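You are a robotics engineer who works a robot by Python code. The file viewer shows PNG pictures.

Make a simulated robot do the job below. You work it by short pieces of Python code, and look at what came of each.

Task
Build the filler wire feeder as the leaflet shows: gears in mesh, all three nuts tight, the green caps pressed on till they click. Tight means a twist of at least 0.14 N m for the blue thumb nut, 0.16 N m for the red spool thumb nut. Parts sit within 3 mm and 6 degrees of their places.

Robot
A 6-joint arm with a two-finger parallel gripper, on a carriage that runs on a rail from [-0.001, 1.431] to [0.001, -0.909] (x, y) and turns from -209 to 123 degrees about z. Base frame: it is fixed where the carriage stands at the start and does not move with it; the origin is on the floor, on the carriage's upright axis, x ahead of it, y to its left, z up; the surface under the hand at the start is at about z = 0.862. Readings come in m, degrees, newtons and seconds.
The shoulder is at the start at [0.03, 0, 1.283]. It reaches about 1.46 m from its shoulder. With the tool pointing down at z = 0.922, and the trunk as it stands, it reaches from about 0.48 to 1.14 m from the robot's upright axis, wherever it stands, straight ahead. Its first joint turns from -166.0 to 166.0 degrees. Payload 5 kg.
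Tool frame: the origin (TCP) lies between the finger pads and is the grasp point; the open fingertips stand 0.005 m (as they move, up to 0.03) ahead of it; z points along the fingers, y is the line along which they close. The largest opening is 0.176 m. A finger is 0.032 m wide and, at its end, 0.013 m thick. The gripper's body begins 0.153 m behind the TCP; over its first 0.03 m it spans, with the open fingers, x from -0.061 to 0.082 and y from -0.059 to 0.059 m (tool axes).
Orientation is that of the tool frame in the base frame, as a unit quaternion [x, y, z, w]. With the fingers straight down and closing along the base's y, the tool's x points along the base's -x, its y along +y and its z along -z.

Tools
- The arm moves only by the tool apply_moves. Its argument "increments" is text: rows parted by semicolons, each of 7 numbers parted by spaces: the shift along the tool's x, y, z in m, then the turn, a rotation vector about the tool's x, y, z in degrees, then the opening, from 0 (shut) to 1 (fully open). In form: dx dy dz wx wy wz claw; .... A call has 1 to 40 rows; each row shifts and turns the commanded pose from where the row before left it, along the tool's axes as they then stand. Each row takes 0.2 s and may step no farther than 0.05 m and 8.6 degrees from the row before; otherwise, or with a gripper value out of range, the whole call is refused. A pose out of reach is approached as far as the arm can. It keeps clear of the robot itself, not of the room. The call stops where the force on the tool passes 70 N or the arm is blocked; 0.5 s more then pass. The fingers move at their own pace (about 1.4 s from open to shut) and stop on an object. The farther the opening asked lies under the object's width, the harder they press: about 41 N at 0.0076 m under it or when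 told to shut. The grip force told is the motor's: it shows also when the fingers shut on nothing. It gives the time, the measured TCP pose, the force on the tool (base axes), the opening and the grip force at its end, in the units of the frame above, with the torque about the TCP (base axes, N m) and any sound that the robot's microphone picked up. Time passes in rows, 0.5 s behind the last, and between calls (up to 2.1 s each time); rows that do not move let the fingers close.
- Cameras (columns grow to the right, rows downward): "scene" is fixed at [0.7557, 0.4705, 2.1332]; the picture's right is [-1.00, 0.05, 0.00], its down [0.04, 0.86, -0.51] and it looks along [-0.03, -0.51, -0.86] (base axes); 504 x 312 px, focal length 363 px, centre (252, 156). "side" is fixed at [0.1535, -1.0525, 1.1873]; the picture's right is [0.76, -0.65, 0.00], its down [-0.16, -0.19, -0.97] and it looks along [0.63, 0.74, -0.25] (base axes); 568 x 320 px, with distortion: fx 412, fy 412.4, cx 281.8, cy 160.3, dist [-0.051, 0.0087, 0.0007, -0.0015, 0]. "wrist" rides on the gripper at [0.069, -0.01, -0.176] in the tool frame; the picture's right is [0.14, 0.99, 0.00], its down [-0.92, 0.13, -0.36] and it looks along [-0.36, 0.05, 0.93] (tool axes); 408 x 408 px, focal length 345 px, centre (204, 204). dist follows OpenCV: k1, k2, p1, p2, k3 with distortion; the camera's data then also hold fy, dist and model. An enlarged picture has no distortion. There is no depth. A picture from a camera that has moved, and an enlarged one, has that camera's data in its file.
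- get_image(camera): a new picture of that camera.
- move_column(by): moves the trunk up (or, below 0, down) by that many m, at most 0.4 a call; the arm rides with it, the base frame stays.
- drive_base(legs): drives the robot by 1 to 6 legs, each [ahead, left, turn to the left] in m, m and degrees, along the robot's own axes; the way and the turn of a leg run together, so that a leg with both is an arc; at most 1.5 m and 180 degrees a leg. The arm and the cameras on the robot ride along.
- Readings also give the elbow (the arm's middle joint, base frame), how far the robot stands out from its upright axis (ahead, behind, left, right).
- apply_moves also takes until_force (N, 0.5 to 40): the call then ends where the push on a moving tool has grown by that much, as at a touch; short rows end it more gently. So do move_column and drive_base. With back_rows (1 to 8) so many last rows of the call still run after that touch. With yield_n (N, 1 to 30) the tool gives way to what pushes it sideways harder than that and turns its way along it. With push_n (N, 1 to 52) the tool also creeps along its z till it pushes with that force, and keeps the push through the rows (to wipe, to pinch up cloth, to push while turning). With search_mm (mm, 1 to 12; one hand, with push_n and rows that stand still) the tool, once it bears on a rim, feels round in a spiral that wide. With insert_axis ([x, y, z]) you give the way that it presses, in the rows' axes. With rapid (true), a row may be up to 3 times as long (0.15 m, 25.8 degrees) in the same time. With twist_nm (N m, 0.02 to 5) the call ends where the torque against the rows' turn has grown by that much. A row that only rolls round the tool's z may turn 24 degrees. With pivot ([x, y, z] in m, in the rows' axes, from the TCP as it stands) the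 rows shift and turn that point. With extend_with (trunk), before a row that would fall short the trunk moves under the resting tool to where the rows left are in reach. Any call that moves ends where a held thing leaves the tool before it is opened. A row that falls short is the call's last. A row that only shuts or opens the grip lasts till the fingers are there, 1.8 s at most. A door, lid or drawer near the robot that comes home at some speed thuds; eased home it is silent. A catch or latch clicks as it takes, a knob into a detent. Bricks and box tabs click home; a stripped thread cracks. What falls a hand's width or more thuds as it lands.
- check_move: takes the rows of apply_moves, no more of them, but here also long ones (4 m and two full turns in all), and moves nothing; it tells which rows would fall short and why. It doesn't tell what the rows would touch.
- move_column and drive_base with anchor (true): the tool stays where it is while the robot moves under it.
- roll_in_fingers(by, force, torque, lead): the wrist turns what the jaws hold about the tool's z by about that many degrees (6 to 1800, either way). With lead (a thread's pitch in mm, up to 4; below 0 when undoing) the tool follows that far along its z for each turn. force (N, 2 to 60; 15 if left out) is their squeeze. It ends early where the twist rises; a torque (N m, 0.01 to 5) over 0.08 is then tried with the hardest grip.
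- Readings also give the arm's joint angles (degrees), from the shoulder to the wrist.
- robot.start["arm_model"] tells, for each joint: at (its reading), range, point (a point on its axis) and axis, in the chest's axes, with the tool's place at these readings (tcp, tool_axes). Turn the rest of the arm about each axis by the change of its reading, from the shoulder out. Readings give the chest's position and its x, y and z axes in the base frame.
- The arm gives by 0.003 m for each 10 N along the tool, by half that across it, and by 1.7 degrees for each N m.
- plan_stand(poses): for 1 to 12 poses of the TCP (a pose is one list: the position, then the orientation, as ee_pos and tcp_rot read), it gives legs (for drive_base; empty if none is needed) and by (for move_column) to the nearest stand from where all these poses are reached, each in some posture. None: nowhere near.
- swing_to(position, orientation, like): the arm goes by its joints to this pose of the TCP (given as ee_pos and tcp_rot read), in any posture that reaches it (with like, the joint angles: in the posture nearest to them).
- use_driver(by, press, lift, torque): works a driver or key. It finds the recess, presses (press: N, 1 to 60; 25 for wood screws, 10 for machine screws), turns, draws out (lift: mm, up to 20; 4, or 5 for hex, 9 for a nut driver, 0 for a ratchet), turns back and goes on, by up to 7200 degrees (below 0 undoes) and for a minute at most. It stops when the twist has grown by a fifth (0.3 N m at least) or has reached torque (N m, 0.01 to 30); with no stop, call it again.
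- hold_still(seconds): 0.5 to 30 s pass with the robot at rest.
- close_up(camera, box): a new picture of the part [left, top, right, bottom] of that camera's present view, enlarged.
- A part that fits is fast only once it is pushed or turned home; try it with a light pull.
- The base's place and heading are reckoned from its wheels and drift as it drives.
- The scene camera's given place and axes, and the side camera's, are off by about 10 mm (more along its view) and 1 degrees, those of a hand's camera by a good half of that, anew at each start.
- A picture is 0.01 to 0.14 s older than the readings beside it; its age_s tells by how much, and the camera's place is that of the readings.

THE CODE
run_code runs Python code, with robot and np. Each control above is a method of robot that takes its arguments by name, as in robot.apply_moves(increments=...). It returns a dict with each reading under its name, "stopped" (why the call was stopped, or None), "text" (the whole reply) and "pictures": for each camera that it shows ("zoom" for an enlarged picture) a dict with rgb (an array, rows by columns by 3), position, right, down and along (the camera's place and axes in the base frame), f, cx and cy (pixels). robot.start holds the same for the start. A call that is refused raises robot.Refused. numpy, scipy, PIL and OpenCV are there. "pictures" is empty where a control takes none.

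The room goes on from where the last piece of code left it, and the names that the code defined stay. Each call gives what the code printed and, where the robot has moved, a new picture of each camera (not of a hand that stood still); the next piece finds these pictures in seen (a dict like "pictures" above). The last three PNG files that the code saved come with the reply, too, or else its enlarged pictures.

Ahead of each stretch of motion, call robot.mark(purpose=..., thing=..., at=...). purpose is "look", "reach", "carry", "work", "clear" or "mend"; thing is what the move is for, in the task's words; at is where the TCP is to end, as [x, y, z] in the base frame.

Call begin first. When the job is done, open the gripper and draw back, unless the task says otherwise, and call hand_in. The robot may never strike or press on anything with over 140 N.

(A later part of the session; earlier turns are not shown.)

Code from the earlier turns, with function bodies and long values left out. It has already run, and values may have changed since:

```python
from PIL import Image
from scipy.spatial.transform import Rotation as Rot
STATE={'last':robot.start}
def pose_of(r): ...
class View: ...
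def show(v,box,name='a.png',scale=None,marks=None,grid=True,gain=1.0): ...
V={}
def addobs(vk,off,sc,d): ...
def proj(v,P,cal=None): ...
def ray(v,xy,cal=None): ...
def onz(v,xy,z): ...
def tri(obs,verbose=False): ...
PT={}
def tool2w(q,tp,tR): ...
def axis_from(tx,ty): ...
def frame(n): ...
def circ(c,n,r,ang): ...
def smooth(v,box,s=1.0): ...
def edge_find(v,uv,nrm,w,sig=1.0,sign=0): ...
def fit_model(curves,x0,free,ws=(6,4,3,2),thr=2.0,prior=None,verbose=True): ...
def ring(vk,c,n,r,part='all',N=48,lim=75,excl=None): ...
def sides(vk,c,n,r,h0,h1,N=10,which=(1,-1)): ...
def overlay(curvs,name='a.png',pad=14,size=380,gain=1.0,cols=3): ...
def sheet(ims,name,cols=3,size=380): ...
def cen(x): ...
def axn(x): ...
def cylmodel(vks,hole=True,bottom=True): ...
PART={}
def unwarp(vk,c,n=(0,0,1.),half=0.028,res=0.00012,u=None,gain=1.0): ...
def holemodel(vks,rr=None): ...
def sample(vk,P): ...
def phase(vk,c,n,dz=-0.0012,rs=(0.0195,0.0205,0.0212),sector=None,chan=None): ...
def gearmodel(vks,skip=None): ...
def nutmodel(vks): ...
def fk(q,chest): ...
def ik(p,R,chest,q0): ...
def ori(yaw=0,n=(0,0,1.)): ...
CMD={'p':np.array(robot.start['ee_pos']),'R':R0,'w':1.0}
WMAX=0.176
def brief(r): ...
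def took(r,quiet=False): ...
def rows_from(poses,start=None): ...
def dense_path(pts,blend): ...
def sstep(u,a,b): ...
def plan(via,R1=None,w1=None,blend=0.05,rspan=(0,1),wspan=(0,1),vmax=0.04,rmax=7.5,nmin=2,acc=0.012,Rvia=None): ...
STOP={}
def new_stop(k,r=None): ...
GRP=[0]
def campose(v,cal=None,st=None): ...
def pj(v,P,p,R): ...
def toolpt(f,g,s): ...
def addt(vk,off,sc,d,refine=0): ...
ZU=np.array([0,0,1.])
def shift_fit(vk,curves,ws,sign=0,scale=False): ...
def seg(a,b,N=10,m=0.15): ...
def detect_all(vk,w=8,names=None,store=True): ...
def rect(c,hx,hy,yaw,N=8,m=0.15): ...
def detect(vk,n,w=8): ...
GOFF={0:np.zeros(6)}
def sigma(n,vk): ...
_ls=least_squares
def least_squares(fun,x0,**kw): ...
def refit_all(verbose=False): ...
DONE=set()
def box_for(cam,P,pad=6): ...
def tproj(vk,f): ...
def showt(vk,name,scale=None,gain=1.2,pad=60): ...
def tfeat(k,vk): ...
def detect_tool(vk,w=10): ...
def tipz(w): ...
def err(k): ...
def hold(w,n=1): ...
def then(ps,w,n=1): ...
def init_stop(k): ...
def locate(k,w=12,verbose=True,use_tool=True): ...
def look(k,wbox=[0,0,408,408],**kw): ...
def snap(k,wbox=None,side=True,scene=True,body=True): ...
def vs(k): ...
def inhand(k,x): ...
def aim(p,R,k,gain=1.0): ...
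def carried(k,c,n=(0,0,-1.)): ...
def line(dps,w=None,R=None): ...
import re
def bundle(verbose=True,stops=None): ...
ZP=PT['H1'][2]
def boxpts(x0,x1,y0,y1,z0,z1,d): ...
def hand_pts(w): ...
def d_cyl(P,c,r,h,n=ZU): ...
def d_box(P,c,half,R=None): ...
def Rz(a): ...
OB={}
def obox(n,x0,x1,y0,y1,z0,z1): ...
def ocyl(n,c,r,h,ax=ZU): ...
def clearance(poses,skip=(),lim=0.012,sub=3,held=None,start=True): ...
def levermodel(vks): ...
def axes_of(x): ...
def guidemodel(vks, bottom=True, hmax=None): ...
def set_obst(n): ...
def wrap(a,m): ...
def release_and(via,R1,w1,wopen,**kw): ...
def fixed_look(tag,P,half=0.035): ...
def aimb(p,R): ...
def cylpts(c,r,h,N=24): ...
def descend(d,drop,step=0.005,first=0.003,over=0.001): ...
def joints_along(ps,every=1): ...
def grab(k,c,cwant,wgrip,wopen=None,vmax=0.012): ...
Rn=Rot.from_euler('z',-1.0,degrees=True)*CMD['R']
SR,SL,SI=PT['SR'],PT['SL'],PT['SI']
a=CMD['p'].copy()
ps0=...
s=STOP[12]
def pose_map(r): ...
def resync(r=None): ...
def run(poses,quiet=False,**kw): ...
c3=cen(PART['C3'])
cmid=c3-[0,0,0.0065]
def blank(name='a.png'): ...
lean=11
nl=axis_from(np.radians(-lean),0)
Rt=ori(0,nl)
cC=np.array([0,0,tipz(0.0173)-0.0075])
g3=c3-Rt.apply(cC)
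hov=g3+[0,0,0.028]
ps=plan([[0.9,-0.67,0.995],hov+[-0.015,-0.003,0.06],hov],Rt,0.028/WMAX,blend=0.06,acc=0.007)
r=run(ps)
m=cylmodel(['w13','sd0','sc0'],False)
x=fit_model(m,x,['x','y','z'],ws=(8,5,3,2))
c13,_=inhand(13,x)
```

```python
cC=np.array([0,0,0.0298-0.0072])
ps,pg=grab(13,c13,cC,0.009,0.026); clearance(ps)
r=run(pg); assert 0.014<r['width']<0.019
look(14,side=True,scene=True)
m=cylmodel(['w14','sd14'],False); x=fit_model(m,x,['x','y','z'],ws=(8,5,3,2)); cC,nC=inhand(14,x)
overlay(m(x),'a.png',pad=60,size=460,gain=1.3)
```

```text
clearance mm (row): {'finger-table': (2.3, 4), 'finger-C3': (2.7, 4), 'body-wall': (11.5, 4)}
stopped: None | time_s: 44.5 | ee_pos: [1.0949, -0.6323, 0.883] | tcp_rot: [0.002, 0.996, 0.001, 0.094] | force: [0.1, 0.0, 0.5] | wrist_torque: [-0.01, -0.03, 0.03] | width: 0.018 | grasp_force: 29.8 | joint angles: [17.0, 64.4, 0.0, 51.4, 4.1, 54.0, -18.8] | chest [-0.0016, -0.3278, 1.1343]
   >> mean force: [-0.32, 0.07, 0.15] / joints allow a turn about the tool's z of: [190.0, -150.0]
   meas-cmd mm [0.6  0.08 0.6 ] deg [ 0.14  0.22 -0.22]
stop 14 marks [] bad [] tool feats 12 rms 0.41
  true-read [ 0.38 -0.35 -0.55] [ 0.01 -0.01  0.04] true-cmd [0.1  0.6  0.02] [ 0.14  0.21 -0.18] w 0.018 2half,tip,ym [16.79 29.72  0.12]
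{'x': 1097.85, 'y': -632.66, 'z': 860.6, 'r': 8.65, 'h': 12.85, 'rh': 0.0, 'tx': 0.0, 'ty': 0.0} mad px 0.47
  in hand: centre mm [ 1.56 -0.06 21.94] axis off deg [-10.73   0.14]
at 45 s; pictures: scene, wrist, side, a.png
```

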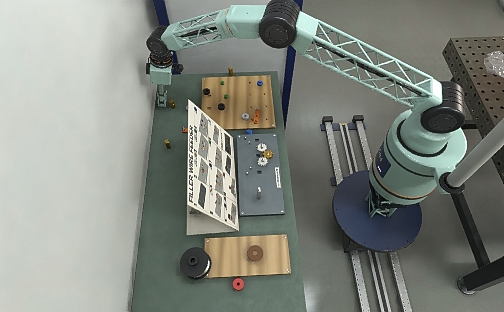

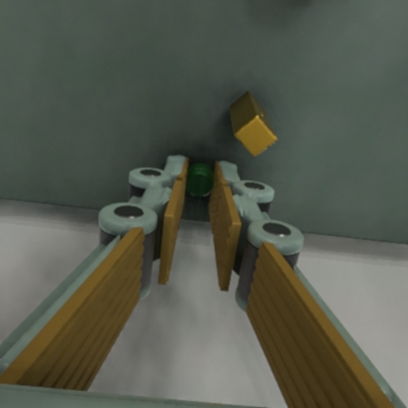

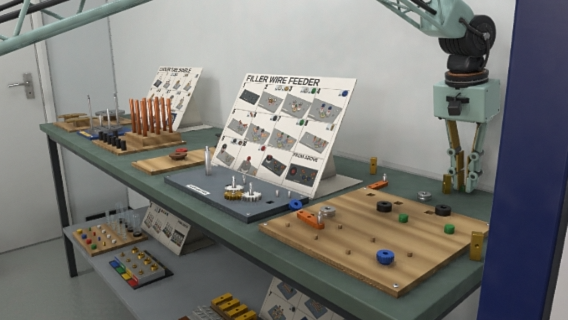

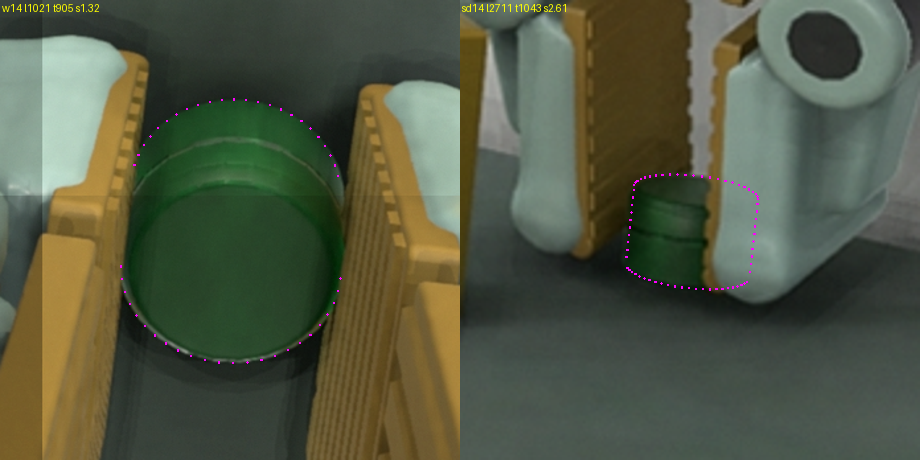

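```python
def held_cyl(c,n,r,h,N=20):
    a=np.linspace(0,2*np.pi,N,endpoint=False); n=np.asarray(n,float); u=np.cross(n,[0,1.,0]); u/=np.linalg.norm(u); w=np.cross(n,u)
    return np.concatenate([np.asarray(c)-n*z+r*(np.outer(np.cos(a),u)+np.outer(np.sin(a),w)) for z in(0,h/2,h)])
def upright(R,n):
    """smallest turn of tool orientation R that sets the held axis n (tool axes) upright"""
    N=R.apply(n); ax=np.cross(N,ZU); s=np.linalg.norm(ax)
    return Rot.from_rotvec(ax/s*np.arctan2(s,N[2]))*R if s>1e-9 else R
del OB['C3']; DONE.add('C3')
Rt=upright(STOP[14]['R'],nC); p1=SI+[0,0,0.004+0.013]-Rt.apply(cC); R1=Rot.from_rotvec(-0.7*err(14)[1].as_rotvec())*Rt; p1=p1-[-0.0003,0.0012,0]
a=CMD['p'].copy()
ps=plan([a+[-0.004,0,0.09],[0.76,-0.56,0.975],[p1[0],p1[1],0.965],p1],R1,blend=[0.04,0.12,0.03],acc=0.007)
print(len(ps)); clearance(ps,held=held_cyl(cC,nC,.0087,.013)); joints_along(ps)
robot.mark(purpose='carry',thing='green cap',at=[float(p1[0]),float(p1[1]),float(p1[2]-0.012)])
r=run(ps); look(15)
x.update(carried(15,cC,nC)); m=cylmodel(['w15','sd15'],False); x=fit_model(m,x,['x','y','z','tx','ty'],ws=(8,5,3,2)); inhand(15,x); print('off bottom',(cen(x)-axn(x)*0.013-SI)*1000)
overlay(m(x)+cylmodel(['sc15'],False)(x),'a.png',pad=60,size=460,gain=1.3)
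```

```text
22
  clearance mm (row): {'held-table': (1.7, 1), 'held-SI': (4.5, 22), 'finger-table': (5.5, 1), 'finger-SR': (8.4, 22), 'finger-SI': (9.1, 22), 'finger-SL': (10.4, 22), 'body-wall': (11.6, 1), 'held-G': (11.8, 22)}
  joints end [ -0.3  29.2 132.5  -0.2   7.4   0.5   0. ] min|q5| 7.4 max step [3.2 4.5 8.6 2.1 4.8 5. ] max err 0.0 q7 range [-24.   1.]
stopped: None | time_s: 49.4 | ee_pos: [0.6377, -0.3252, 0.9192] | tcp_rot: [0.0, 0.995, 0.002, 0.097] | force: [0.7, 0.0, -0.2] | wrist_torque: [0.0, 0.02, 0.0] | width: 0.018 | grasp_force: 29.0 | joint angles: [-0.2, 29.1, 0.0, 132.8, 1.3, 7.0, -1.1] | chest [-0.0015, -0.3278, 1.1343]
   >> joints allow a turn about the tool's z of: [170.0, -170.0]
   meas-cmd mm [ 0.74 -1.17 -0.95] deg [ 0.18 -0.2   0.08]
stop 15 marks ['P1', 'P2', 'A2', 'H1', 'H2'] bad [] tool feats 12 rms 0.62
  true-read [-0.34  0.59 -0.18] [-0.07 -0.02  0.05] true-cmd [-0.48  0.3  -1.15] [ 0.12 -0.22  0.12] w 0.018 2half,tip,ym [16.88 29.86  0.09]
{'x': 640.33, 'y': -324.57, 'z': 895.76, 'r': 8.65, 'h': 12.85, 'rh': 0.0, 'tx': -2.42, 'ty': -1.17} mad px 0.78
  in hand: centre mm [ 1.59 -0.03 23.4 ] axis off deg [-8.7  -1.01]
off bottom [ 0.7617 -0.5922  1.4436]
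at 49 s; pictures: scene, wrist, side, a.png
```

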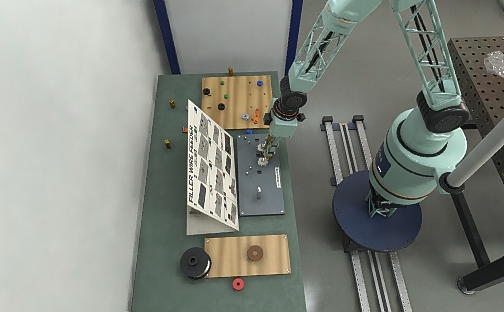

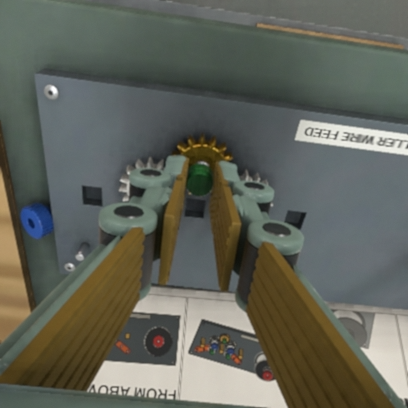

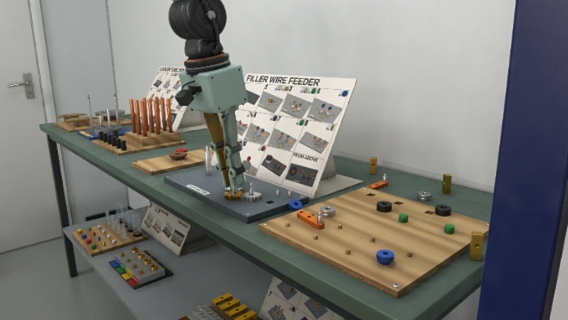

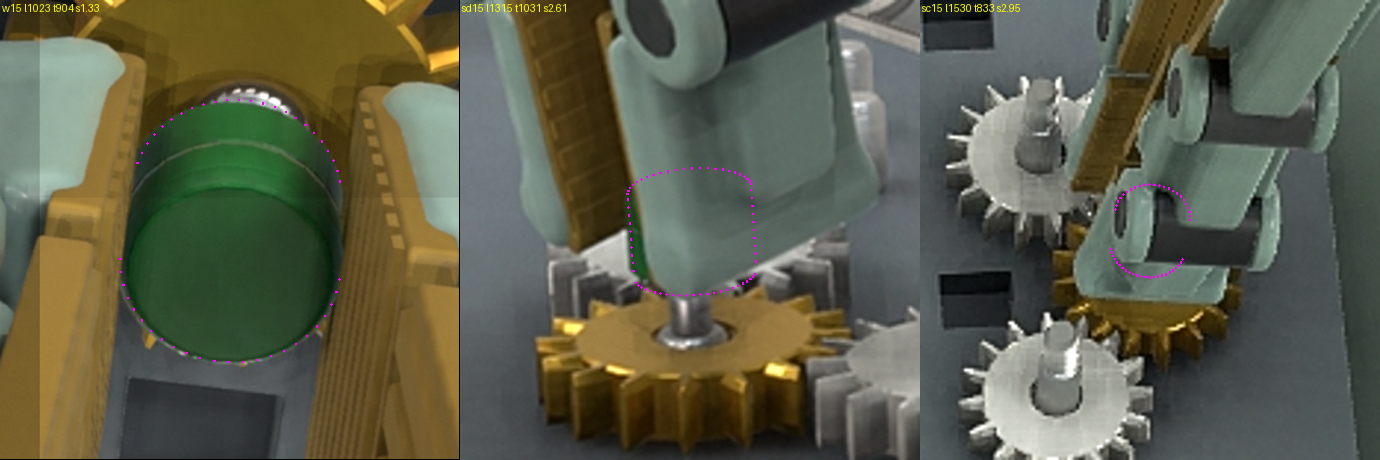

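```python
sheet([show(V[vk],[1080,940,1320,1220],None,2.5,gain=1.8) for vk in('w14','w15')],'a.png',2,700)
def capmodel(vks):
    def f(x):
        c=cen(x); n=axn(x); out=[]
        for vk in vks:
            out.append(ring(vk,c-n*x['ht'],n,x['r'],'far',lim=60))
            out.append(ring(vk,c-n*x['h'],n,x['r'],'near',lim=55))
            out.append(ring(vk,c,n,x['rt'],'near',lim=70))
        return out
    return f
for k in(14,15):
    xx=dict(x,rt=0.0075,ht=0.0008,h=0.0128); xx.update(carried(k,cC,nC))
    if k==14: xx=fit_model(capmodel(['w14']),xx,['x','y','rt','ht'],ws=(6,4,3,2)); x14=xx; cC,nC=inhand(14,xx)
    else:
        xx.update(rt=x14['rt'],ht=x14['ht']); xx=fit_model(capmodel(['w15']),xx,['x','y','tx'],ws=(6,4,3,2)); inhand(15,xx); print('off bottom',(cen(xx)-axn(xx)*0.013-SI)*1000)
overlay(capmodel(['w15'])(xx),'b.png',pad=30,size=600,gain=1.8)
```

```text
{'x': 1097.88, 'y': -632.57, 'z': 860.6, 'r': 8.65, 'h': 12.8, 'rh': 0.0, 'tx': 0.0, 'ty': 0.0, 'rt': 7.47, 'ht': 0.37} mad px 0.34
  in hand: centre mm [ 1.54  0.03 21.94] axis off deg [-10.73   0.14]
{'x': 639.81, 'y': -324.59, 'z': 897.19, 'r': 8.65, 'h': 12.8, 'rh': 0.0, 'tx': 0.63, 'ty': -0.02, 'rt': 7.47, 'ht': 0.37} mad px 0.59
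  in hand: centre mm [ 1.82 -0.05 21.89] axis off deg [-11.7    0.14]
off bottom [-0.4505 -0.8764  2.8661]
at 49 s; pictures: a.png, b.png
```

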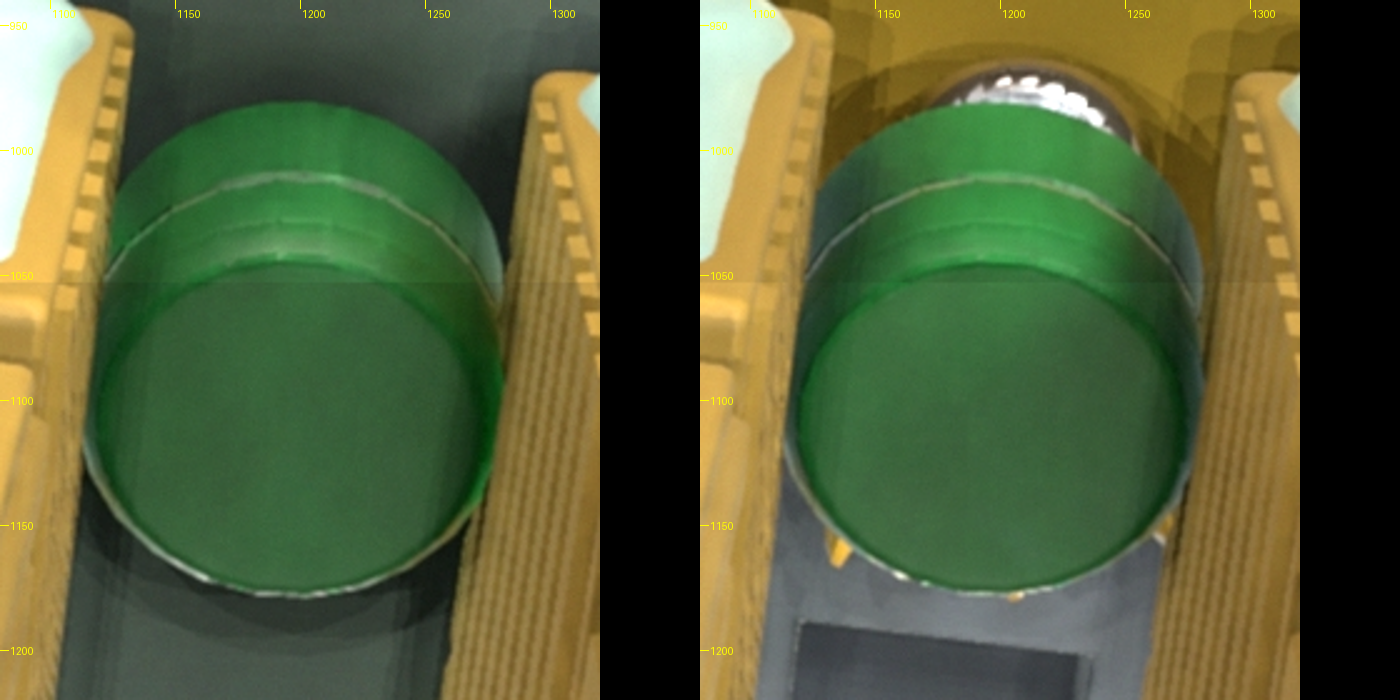

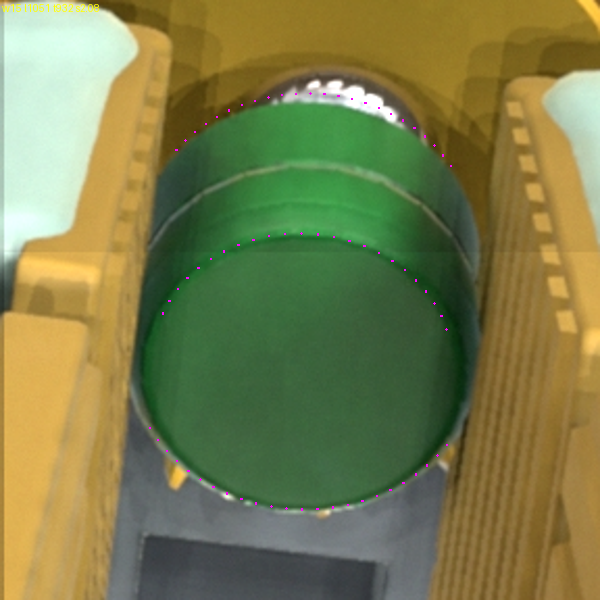

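```python
def part_now(k,c,n,h):
    s=STOP[k]; return s['p']+s['R'].apply(np.asarray(c)-np.asarray(n)*h)
b=part_now(15,cC,nC,0.013); print((b-SI)*1000)
ps=descend(SI-b+[-0.0001,0,0],b[2]-(ZP+0.0102),step=0.003,first=0.0015,over=0.002)
r=run(ps,until_force=7); look(16,wbox=[0,60,408,340]); print('bottom over plate',(part_now(16,cC,nC,0.013)-[SI[0],SI[1],ZP])*1000)
sheet([show(V['w16'],[1080,940,1320,1220],None,2.5,gain=1.8),show(V['sd16'],[1320,1050,1490,1220],None,4,gain=1.4)],'a.png',2,700)
```

```text
[ 0.0669 -0.7937  2.8656]
stopped: stopped in row 5: the force on the tool changed by as much as was asked; the commanded pose now lies on the row's line, as far along as the tool got | time_s: 51.0 | ee_pos: [0.6376, -0.3238, 0.9117] | tcp_rot: [-0.001, 0.995, 0.001, 0.096] | force: [0.2, -0.2, -0.9] | wrist_torque: [0.01, 0.03, -0.04] | width: 0.018 | grasp_force: 29.3 | joint angles: [-0.3, 29.9, 0.0, 133.0, 0.9, 6.1, -0.6] | chest [-0.0016, -0.3278, 1.1343]
   >> joints allow a turn about the tool's z of: [170.0, -180.0] / stopped in row 5: the force on the tool changed by as much as was asked; the commanded pose now lies on the row's line, as far along as the tool got
   meas-cmd mm [ 0.8  -0.56  0.  ] deg [ 0.06 -0.08  0.18]
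stop 16 marks ['P1', 'P2', 'H1', 'H2'] bad [] tool feats 12 rms 0.61
  true-read [-0.43  0.36 -1.17] [-0.   -0.04 -0.03] true-cmd [-0.5   0.67 -1.2 ] [ 0.05 -0.12  0.15] w 0.018 2half,tip,ym [16.81 29.86  0.12]
bottom over plate [-0.1783  0.3383 12.195 ]
at 51 s; pictures: scene, wrist, side, a.png
```

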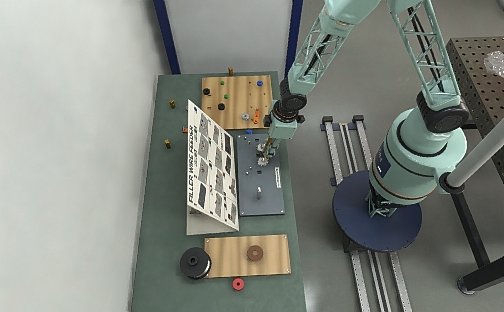

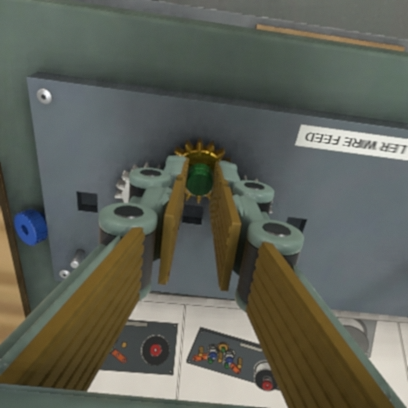

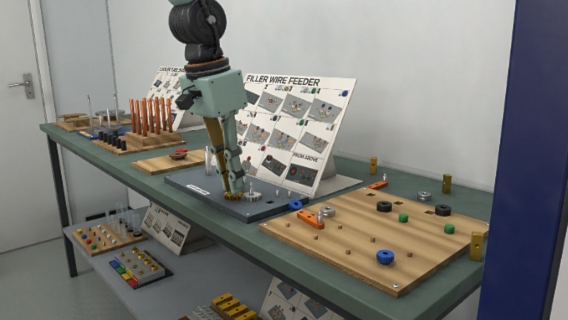

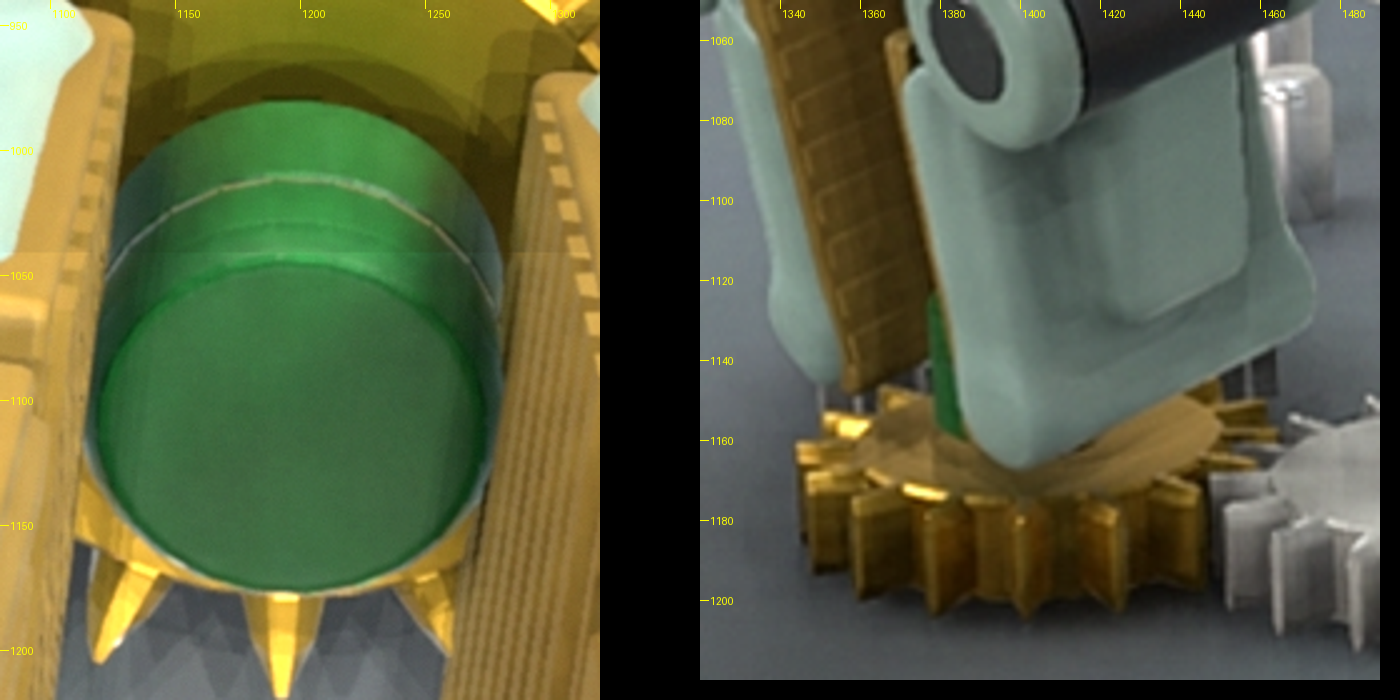

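```python
robot.mark(purpose='work',thing='green cap',at=[float(CMD['p'][0]),float(CMD['p'][1]),float(CMD['p'][2]-0.003)])
ps=line([[0,-0.0002,-z] for z in np.arange(0.0012,0.0105,0.0012)])
r=run(ps,until_force=25); look(17,wbox=[0,60,408,340]); print('bottom over plate',(part_now(17,cC,nC,0.013)-[SI[0],SI[1],ZP])*1000)
sheet([show(V['w17'],[1080,940,1320,1220],None,2.5,gain=1.8),show(V['sd17'],[1320,1050,1490,1220],None,4,gain=1.4)],'a.png',2,700)
```

```text
stopped: None | time_s: 52.9 | ee_pos: [0.6378, -0.324, 0.9088] | tcp_rot: [-0.001, 0.995, 0.002, 0.099] | force: [-1.9, 0.4, 17.7] | wrist_torque: [-0.02, 0.0, 0.02] | width: 0.018 | grasp_force: 29.3 | joint angles: [-0.3, 30.2, 0.0, 133.2, 1.1, 5.3, -0.9] | chest [-0.002, -0.3278, 1.1344]
   >> joints allow a turn about the tool's z of: [180.0, -180.0] / heard: snap
   meas-cmd mm [ 1.   -0.56  6.7 ] deg [ 0.17 -0.43  0.19]
stop 17 marks ['P1', 'P2', 'H1', 'H2'] bad [] tool feats 12 rms 0.6
  true-read [-0.58  0.23 -0.92] [-0.1   0.05 -0.02] true-cmd [-0.46  0.54  5.75] [ 0.08 -0.37  0.17] w 0.018 2half,tip,ym [16.94 29.81 -0.03]
bottom over plate [0.0163 0.0184 9.5588]
at 53 s; pictures: scene, wrist, side, a.png
```

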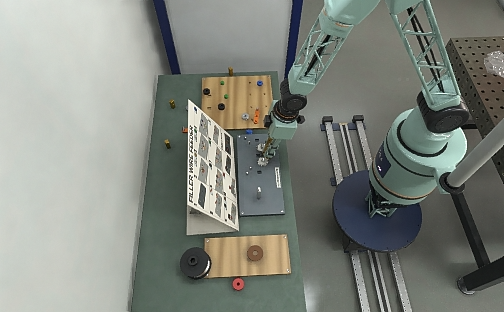

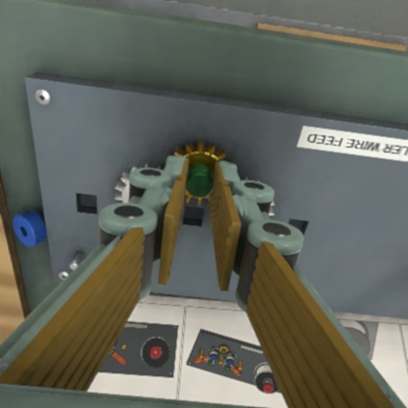

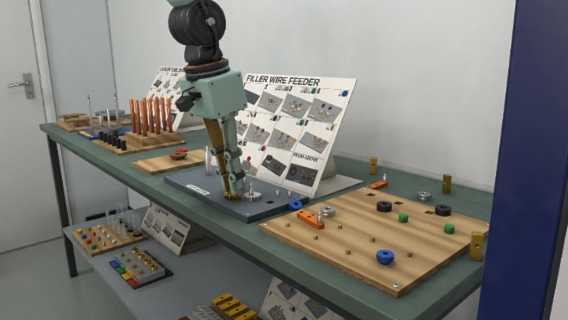

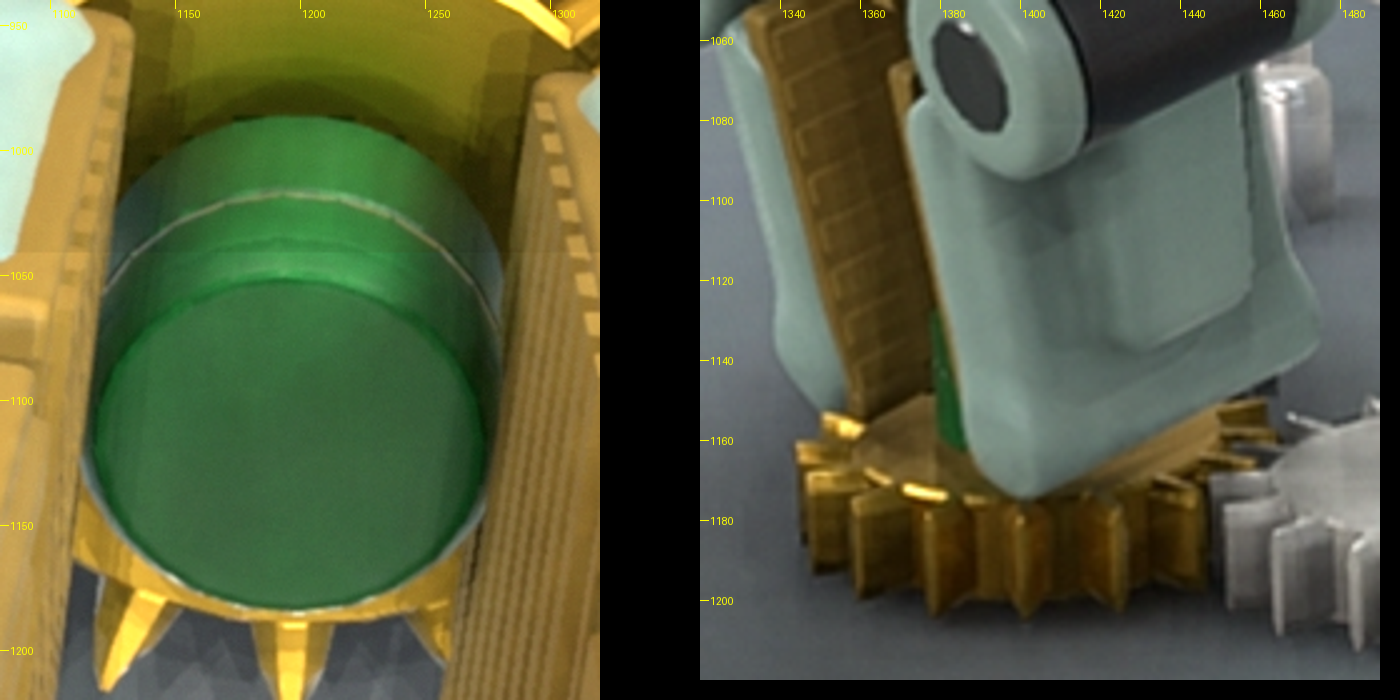

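```python
ps=line([[0,0,z] for z in(0.003,0.0055,0.0073,0.0073,0.0073)])
r=run(ps); blank()
```

```text
stopped: None | time_s: 54.0 | ee_pos: [0.6379, -0.324, 0.9088] | tcp_rot: [-0.001, 0.995, 0.001, 0.097] | force: [-1.0, 1.8, -2.7] | wrist_torque: [-0.02, -0.07, 0.02] | width: 0.018 | grasp_force: 28.4 | joint angles: [-0.3, 30.2, 0.0, 133.1, 0.4, 5.6, -0.2] | chest [-0.0015, -0.3277, 1.1343]
   >> mean force: [0.52, 0.58, -2.74] / joints allow a turn about the tool's z of: [180.0, -180.0]
   meas-cmd mm [ 1.1  -0.56 -0.6 ] deg [ 0.06 -0.2   0.18]
at 54 s; pictures: scene, wrist, side, a.png
```

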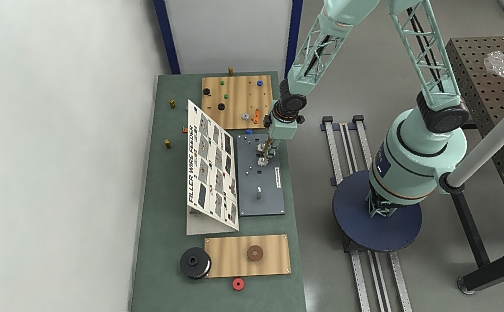

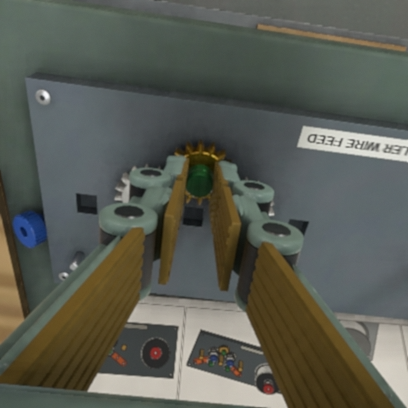

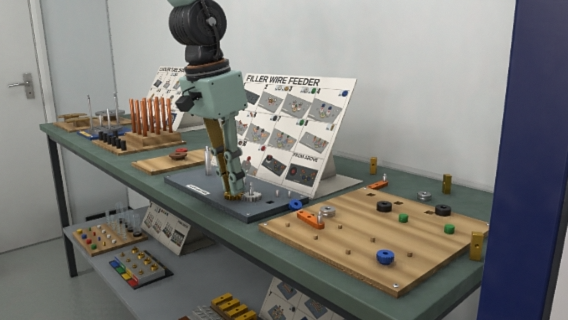

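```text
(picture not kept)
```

```python
ocyl('C3',[SI[0],SI[1],ZP+.0237],.0087,.013)
BIAS={'p':np.array([-0.0004,0.0005,-0.0005]),'r':np.radians([0.08,-0.05,0.05])}
def fetch(name,thing,prev,wrel,top,Rt,cwant,wopen,wgrip,zt=0.965,skip=(),hover=0,via=None,rspan=(0.2,0.85),dry=False):
    """let go of the last part, go to the next one; grip it unless hover is given"""
    a=CMD['p'].copy(); g=np.asarray(top)-Rt.apply(cwant); p1,R1=aimb(g+[0,0,hover],Rt)
    v=via(a,p1) if via else [[a[0],a[1],zt],[p1[0],p1[1],zt],p1]
    ps0,ps=release_and(v,R1,wopen,wrel,blend=0.035,rspan=rspan,wspan=(0.25,0.75),acc=0.007)
    print('rows',len(ps)); clearance(ps0+ps,skip=skip); joints_along(ps)
    if hover: clearance([(g,Rt,wopen/WMAX)],start=False)
    if dry: return
    robot.mark(purpose='clear',thing=prev,at=[float(a[0]),float(a[1]),float(zt)]); run(ps0,quiet=True)
    robot.mark(purpose='reach',thing=thing,at=[float(v) for v in g])
    return run(ps if hover else then(then(ps,wopen/WMAX),wgrip/WMAX))
cR=np.array([0,0,tipz(0.031)-0.0105])
fetch('R1','grooved roller','green cap',0.026,cen(PART['R1']),ori(-42),cR,0.040,0.0235,dry=True,skip=('C3',))
clearance([(SR*[1,1,0]+[0,0,ZP+0.024+cR[2]],ori(-42),0.038/WMAX)],start=False)
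clearance([(SL*[1,1,0]+[0,0,ZP+0.024+cR[2]],ori(42),0.038/WMAX)],start=False)
```

```text
rows 13
  clearance mm (row): {'finger-SI': (1.7, 1), 'finger-SR': (2.1, 1), 'finger-SL': (2.5, 1), 'finger-G': (3.2, 1), 'finger-tray': (3.8, 14), 'finger-R1': (4.2, 13), 'finger-W2': (5.9, 1), 'finger-W1': (6.0, 1), 'finger-L1p': (8.5, 14), 'finger-L1': (9.1, 14)}
  joints end [ 16.   39.3 109.9  -0.2  30.8  26.2   0. ] min|q5| 6.6 max step [3.  2.8 4.2 1.3 4.2 5.7] max err 0.0 q7 range [-3. 26.]
  clearance mm (row): {'finger-W2': (3.2, 1), 'finger-G': (4.7, 1), 'finger-W1': (10.9, 1)}
  clearance mm (row): {'finger-W1': (3.2, 1), 'finger-G': (4.6, 1), 'finger-W2': (10.4, 1)}
at 54 s; pictures: none, as the robot has not moved
```

```python
r=fetch('R1','grooved roller','green cap',0.024,cen(PART['R1']),ori(-42),cR,0.040,0.0235,skip=('C3','SI'),via=lambda a,p:[a+nl*0.06,[p[0],p[1],0.968],p])
assert 0.029<r['width']<0.033
def carry(name,thing,goal,Rt,c,held,zt=0.97,via=None,rspan=(0.15,0.85),zend=None,skip=(),blend=0.04,dry=False):
    a=CMD['p'].copy(); p1,R1=aimb(np.asarray(goal)-Rt.apply(c),Rt)
    v=via(a,p1) if via else [[a[0],a[1],zt],[p1[0],p1[1],zt],p1]
    ps=plan(v,R1,blend=blend,acc=0.007,rspan=rspan)
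    print('rows',len(ps)); clearance(ps,held=held,skip=tuple(skip)+(name,name+'p')); joints_along(ps)
    if dry: return
    OB.pop(name,None); OB.pop(name+'p',None); DONE.add(name)
    robot.mark(purpose='carry',thing=thing,at=[float(p1[0]),float(p1[1]),float(p1[2] if zend is None else zend)])
    return run(ps)
r=carry('R1','grooved roller',SR+[0,0,0.005+0.014],ori(-42),cR,cylpts(cR,.0155,.014),zend=ZP+0.024+cR[2]); look(18)
def rollermodel(vks):
    def f(x):
        c=cen(x); n=axn(x); out=[]
        for vk in vks:
            out.append(ring(vk,c-n*0.0003,n,x['r'],'far',lim=60 if V[vk].cam=='wrist' else 80))
            out.append(ring(vk,c,n,x['rh'],'near'))
            out.append(ring(vk,c,n,x['r']-0.0005,'near',lim=50))
        return out
    return f
x=dict(PART['R1']); x.update(carried(18,cR)); m=rollermodel(['w18','sc18']); x=fit_model(m,x,['x','y','z'],ws=(14,8,5,3,2)); c,n=inhand(18,x); print('off',(cen(x)-SR)*1000)
overlay(m(x)+rollermodel(['sd18'])(x),'a.png',pad=60,size=460,gain=1.3)
```

```text
rows 14
  clearance mm (row): {'finger-SR': (2.4, 1), 'finger-SL': (2.9, 1), 'finger-G': (3.4, 1), 'finger-tray': (3.8, 15), 'finger-R1': (4.2, 14), 'finger-W2': (6.1, 1), 'finger-W1': (6.2, 1), 'finger-L1p': (8.5, 15), 'finger-L1': (9.1, 15)}
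  joints end [ 16.   39.3 109.9  -0.2  30.8  26.2   0. ] min|q5| 6.5 max step [2.9 2.6 4.1 1.6 3.9 5.1] max err 0.0 q7 range [-3. 26.]
stopped: None | time_s: 58.7 | ee_pos: [0.7251, -0.5274, 0.8932] | tcp_rot: [0.359, 0.934, -0.001, 0.0] | force: [0.7, -0.9, -0.2] | wrist_torque: [0.01, 0.0, -0.01] | width: 0.0313 | grasp_force: 39.9 | joint angles: [16.1, 39.2, 0.0, 110.2, 0.0, 30.5, 26.0] | chest [-0.0015, -0.3278, 1.1343]
   >> mean force: [0.05, -0.12, 0.31] / joints allow a turn about the tool's z of: [140.0, -200.0]
   meas-cmd mm [ 0.24 -0.41 -0.97] deg [-0.03 -0.01 -0.  ]
rows 11
  clearance mm (row): {'held-tray': (2.2, 1), 'finger-tray': (6.2, 1), 'held-SR': (11.1, 11), 'finger-SR': (11.4, 11)}
  joints end [  2.6  31.1 120.6  -0.2  28.3  39.6   0. ] min|q5| 28.3 max step [2.8 2.4 2.5 0.  2.2 2.8] max err 0.0 q7 range [26. 40.]
stopped: None | time_s: 61.3 | ee_pos: [0.6641, -0.3548, 0.9398] | tcp_rot: [0.359, 0.934, -0.001, 0.0] | force: [-0.7, -0.7, -1.0] | wrist_torque: [-0.02, 0.02, -0.02] | width: 0.0313 | grasp_force: 39.4 | joint angles: [2.4, 31.0, 0.0, 121.0, 0.0, 27.9, 39.6] | chest [-0.0014, -0.3278, 1.1343]
   >> joints allow a turn about the tool's z of: [130.0, -210.0]
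   meas-cmd mm [ 0.78  1.54 -1.21] deg [-0.03 -0.01 -0.  ]
stop 18 marks ['P1', 'P2', 'T1', 'SL', 'A1', 'A2', 'B1', 'B2', 'H3'] bad [] tool feats 12 rms 0.52
  true-read [-0.3   0.49 -0.25] [ 0.08 -0.14  0.04] true-cmd [-0.4   2.9  -1.49] [ 0.05 -0.15  0.04] w 0.0313 2half,tip,ym [30.65 30.75  0.01]
{'x': 661.41, 'y': -352.37, 'z': 924.42, 'r': 15.52, 'h': 14.0, 'rh': 5.91, 'tx': -0.1, 'ty': 0.03} mad px 0.46
  in hand: centre mm [ 3.1  -0.17 15.12] axis off deg [ 0. -0.]
off [-2.3938  4.3383 22.9208]
at 61 s; pictures: scene, wrist, side, a.png
```

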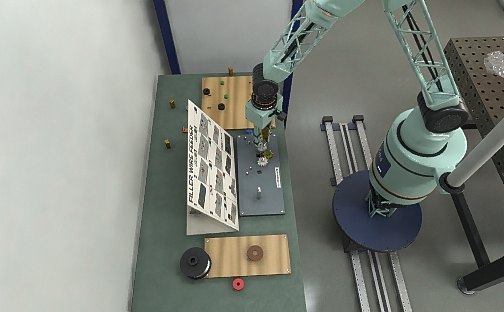

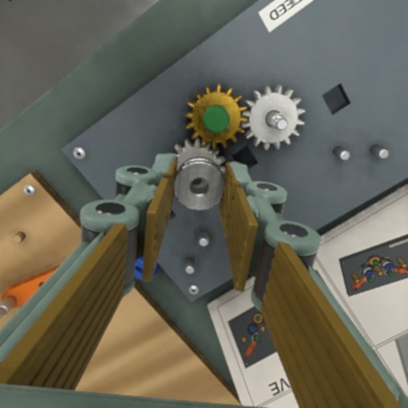

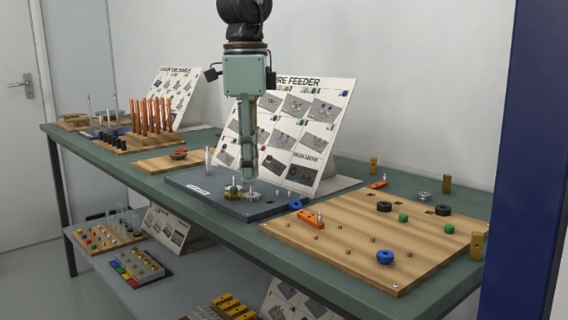

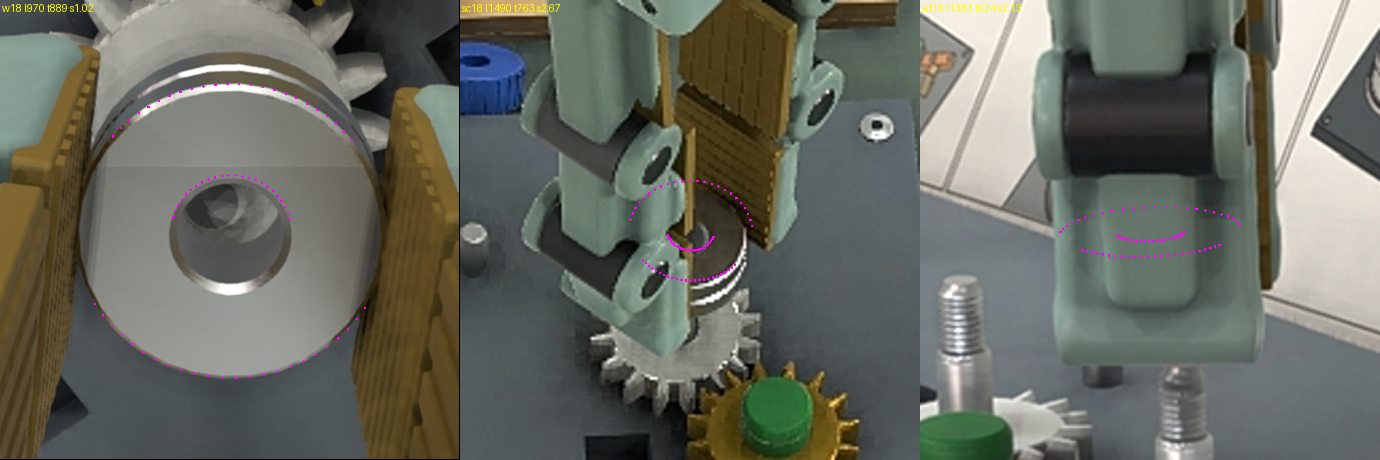

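```python
def hand_boxes(s):
    h=s['half']-0.0005; t=s['tip']; B=[]
    for sy in(1,-1):
        for (x,y0,y1,z0,z1) in[(.0165,h,h+.014,t-.014,t+.0003),(.0165,h,h+.017,t-.04,t-.014),(.0185,h,h+.031,t-.058,t-.033),(.0165,h,h+.028,t-.1,t-.05),(.0185,h+.003,h+.032,t-.109,t-.082),(.0165,min(h,.02),max(h+.02,.05),-.155,t-.1)]:
            B.append((np.array([-x,min(sy*y0,sy*y1),z0]),np.array([x,max(sy*y0,sy*y1),z1])))
    B.append((np.array([-.041,-.06,-.233]),np.array([.041,.06,-.156])))
    return B
def unhidden(vk,P,margin=0.0003):
    k=getattr(V[vk],'stop',None); ok=np.ones(len(P),bool)
    if k is None: return ok
    s=STOP[k]; cp,_=campose(V[vk]); o=s['R'].inv().apply(P-s['p']); e=s['R'].inv().apply(cp-s['p']); d=e-o; d[np.abs(d)<1e-12]=1e-12
    for lo,hi in hand_boxes(s):
        t0=(lo-margin-o)/d; t1=(hi+margin-o)/d; tn=np.minimum(t0,t1).max(1); tf=np.maximum(t0,t1).min(1)
        ok&=~((tf>np.maximum(tn,0))&(tn<1))
    return ok
def fit_model(curves,x0,free,ws=(6,4,3,2),thr=2.0,prior=None,verbose=True):
    x=dict(x0)
    for w in ws:
        meas=[]
        for cv in curves(x):
            vk,P,T=cv[:3]; sg=cv[3] if len(cv)>3 else 0
            uv=proj(vk,P); tt=proj(vk,P+1e-4*T)-uv; tt/=np.linalg.norm(tt,axis=1)[:,None]+1e-12
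            nr=np.stack([tt[:,1],-tt[:,0]],1)
            e,st=edge_find(V[vk],uv,nr,w*{'scene':0.6,'side':1,'wrist':1}[V[vk].cam],sign=sg)
            meas.append((e,nr,np.clip(st/thr-1,0,1)*unhidden(vk,P)))
        def res(z):
            xx=dict(x); xx.update(zip(free,z))
            r=[((proj(cv[0],cv[1])-e)*nr).sum(1)*wt for cv,(e,nr,wt) in zip(curves(xx),meas)]
            if prior: r.append(np.array([(xx[k]-m)/s for k,(m,s) in prior.items()]))
            return np.concatenate(r)
        s=_ls(res,[x[k] for k in free],x_scale=1e-3,loss='cauchy',f_scale=max(0.5,w/5))
        x.update(zip(free,s.x))
    if verbose: print({k:round(float(np.degrees(x[k]) if k in('tx','ty','yaw') else x[k]*1000),2) for k in x},'mad px',round(float(np.median(np.abs(s.fun[s.fun!=0]))),2))
    return x
_ov=overlay
def overlay(curvs,*a,**k):
    out=[]
    for c in curvs:
        m=unhidden(c[0],c[1])
        if m.sum()>0: out.append((c[0],c[1][m],c[2][m]))
    return _ov(out,*a,**k)
def rollermodel(vks):
    def f(x):
        c=cen(x); n=axn(x); out=[]
        for vk in vks:
            if V[vk].cam=='wrist':
                out.append(ring(vk,c,n,x['rh'],N=40)); out.append(ring(vk,c,n,x['rt'],'near',lim=70)); out.append(ring(vk,c-n*x['ht'],n,x['r'],'far',lim=65))
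            else:
                out.append(ring(vk,c-n*x['ht'],n,x['r'],'far',lim=85)); out.append(ring(vk,c,n,x['rh'],'near')); out.append(ring(vk,c,n,x['rt'],'near',lim=70))
                out.append(sides(vk,c,n,x['r'],-0.001,-0.013))
        return out
    return f
xr=dict(PART['R1'],rt=0.0148,ht=0.0006,rh=0.006,r=0.0155)
xr=fit_model(rollermodel(['w1','w3','w12']),xr,['x','y','rt','ht','rh'],ws=(5,3,2))
ims=overlay(rollermodel(['w1','w3','w12'])(xr),None,pad=20,size=460,gain=1.2)
x=dict(xr); x.update(carried(18,[0.001,0,0.0195])); m=rollermodel(['w18','sc18']); x=fit_model(m,x,['x','y','z'],ws=(8,5,3,2)); c,n=inhand(18,x); print('off',(cen(x)-SR)*1000)
sheet(ims+overlay(m(x),None,pad=30,size=460,gain=1.3),'a.png',3,460)
```

```text
{'x': 725.38, 'y': -527.51, 'z': 873.66, 'r': 15.5, 'h': 14.0, 'rh': 6.14, 'tx': 0.0, 'ty': 0.0, 'rt': 15.18, 'ht': 0.57} mad px 0.27
{'x': 663.01, 'y': -353.56, 'z': 919.97, 'r': 15.5, 'h': 14.0, 'rh': 6.14, 'tx': -0.1, 'ty': 0.03, 'rt': 15.18, 'ht': 0.57} mad px 0.4
  in hand: centre mm [ 1.12  0.02 19.57] axis off deg [ 0. -0.]
off [-0.7855  3.1531 18.474 ]
at 61 s; pictures: a.png
```

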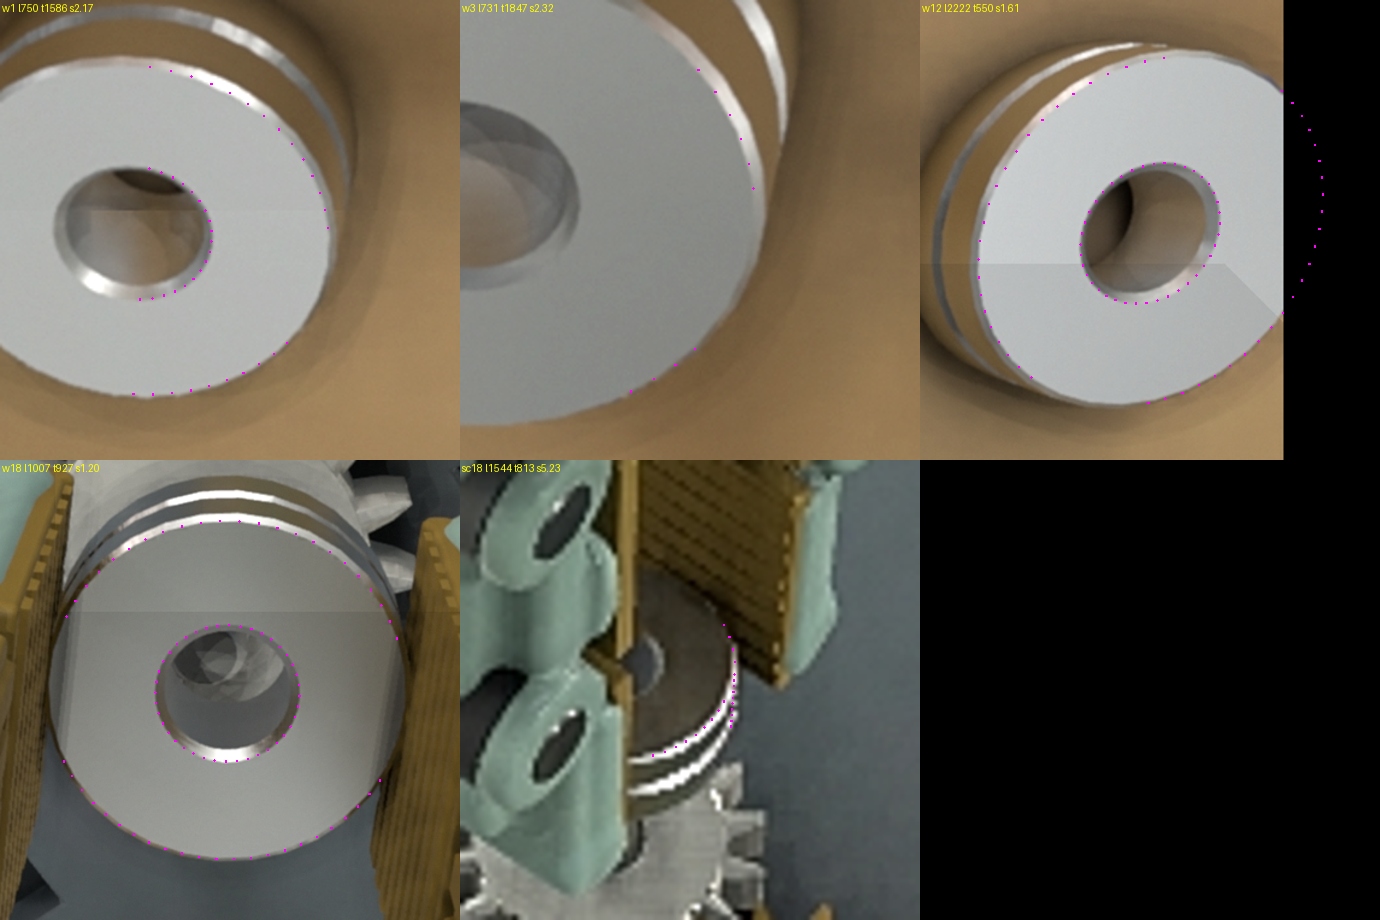

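```python
def lower(d,drop,uf=8,gain=0.87,first=0.002,step=0.005,over=0.0012,Rn=None):
    d=np.array([d[0],d[1],0.])*gain
    ps=descend(d,drop,step=step,first=first,over=over)
    if Rn is not None: ps=[(p,Rn,w) for p,_,w in ps]
    clearance(ps[-1:],start=False,lim=0.008)
    return run(ps,until_force=uf)
r=lower(SR-cen(x),cen(x)[2]-0.024-ZP); look(19,wbox=[0,60,408,340])
x.update(carried(19,c)); m=rollermodel(['w19','sc19']); x=fit_model(m,x,['x','y','z'],ws=(5,3,2)); inhand(19,x); print('off',(cen(x)-[SR[0],SR[1],ZP])*1000)
overlay(m(x),'a.png',pad=60,size=460,gain=1.3)
```

```text
clearance mm (row): {'finger-W2': (3.8, 1), 'finger-SR': (4.9, 1), 'finger-G': (5.7, 1)}
stopped: stopped in row 8: the force on the tool changed by as much as was asked; the commanded pose now lies on the row's line, as far along as the tool got | time_s: 63.8 | ee_pos: [0.6652, -0.358, 0.9077] | tcp_rot: [0.359, 0.933, 0.003, 0.0] | force: [0.2, 3.5, 1.8] | wrist_torque: [0.05, 0.0, 0.02] | width: 0.0313 | grasp_force: 39.8 | joint angles: [2.9, 33.6, 0.0, 121.7, 0.8, 24.5, 38.5] | chest [-0.0015, -0.3277, 1.1343]
   >> joints allow a turn about the tool's z of: [130.0, -210.0] / stopped in row 8: the force on the tool changed by as much as was asked; the commanded pose now lies on the row's line, as far along as the tool got
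   meas-cmd mm [1.19 1.08 0.  ] deg [ 0.4  -0.17 -0.04]
stop 19 marks ['P1', 'P2', 'T1', 'SR', 'SL', 'A1', 'A2', 'B1', 'H3'] bad [] tool feats 12 rms 0.48
  true-read [-0.79 -0.06 -0.47] [ 0.   -0.02 -0.05] true-cmd [-0.48  1.89 -0.49] [ 0.4  -0.19 -0.09] w 0.0313 2half,tip,ym [30.65 30.76  0.01]
{'x': 663.66, 'y': -357.14, 'z': 887.64, 'r': 15.5, 'h': 14.0, 'rh': 6.14, 'tx': -0.14, 'ty': -0.32, 'rt': 15.18, 'ht': 0.57} mad px 0.41
  in hand: centre mm [ 1.13  0.07 19.6 ] axis off deg [0. 0.]
off [-0.1399 -0.4323 24.1365]
at 64 s; pictures: scene, wrist, side, a.png
```

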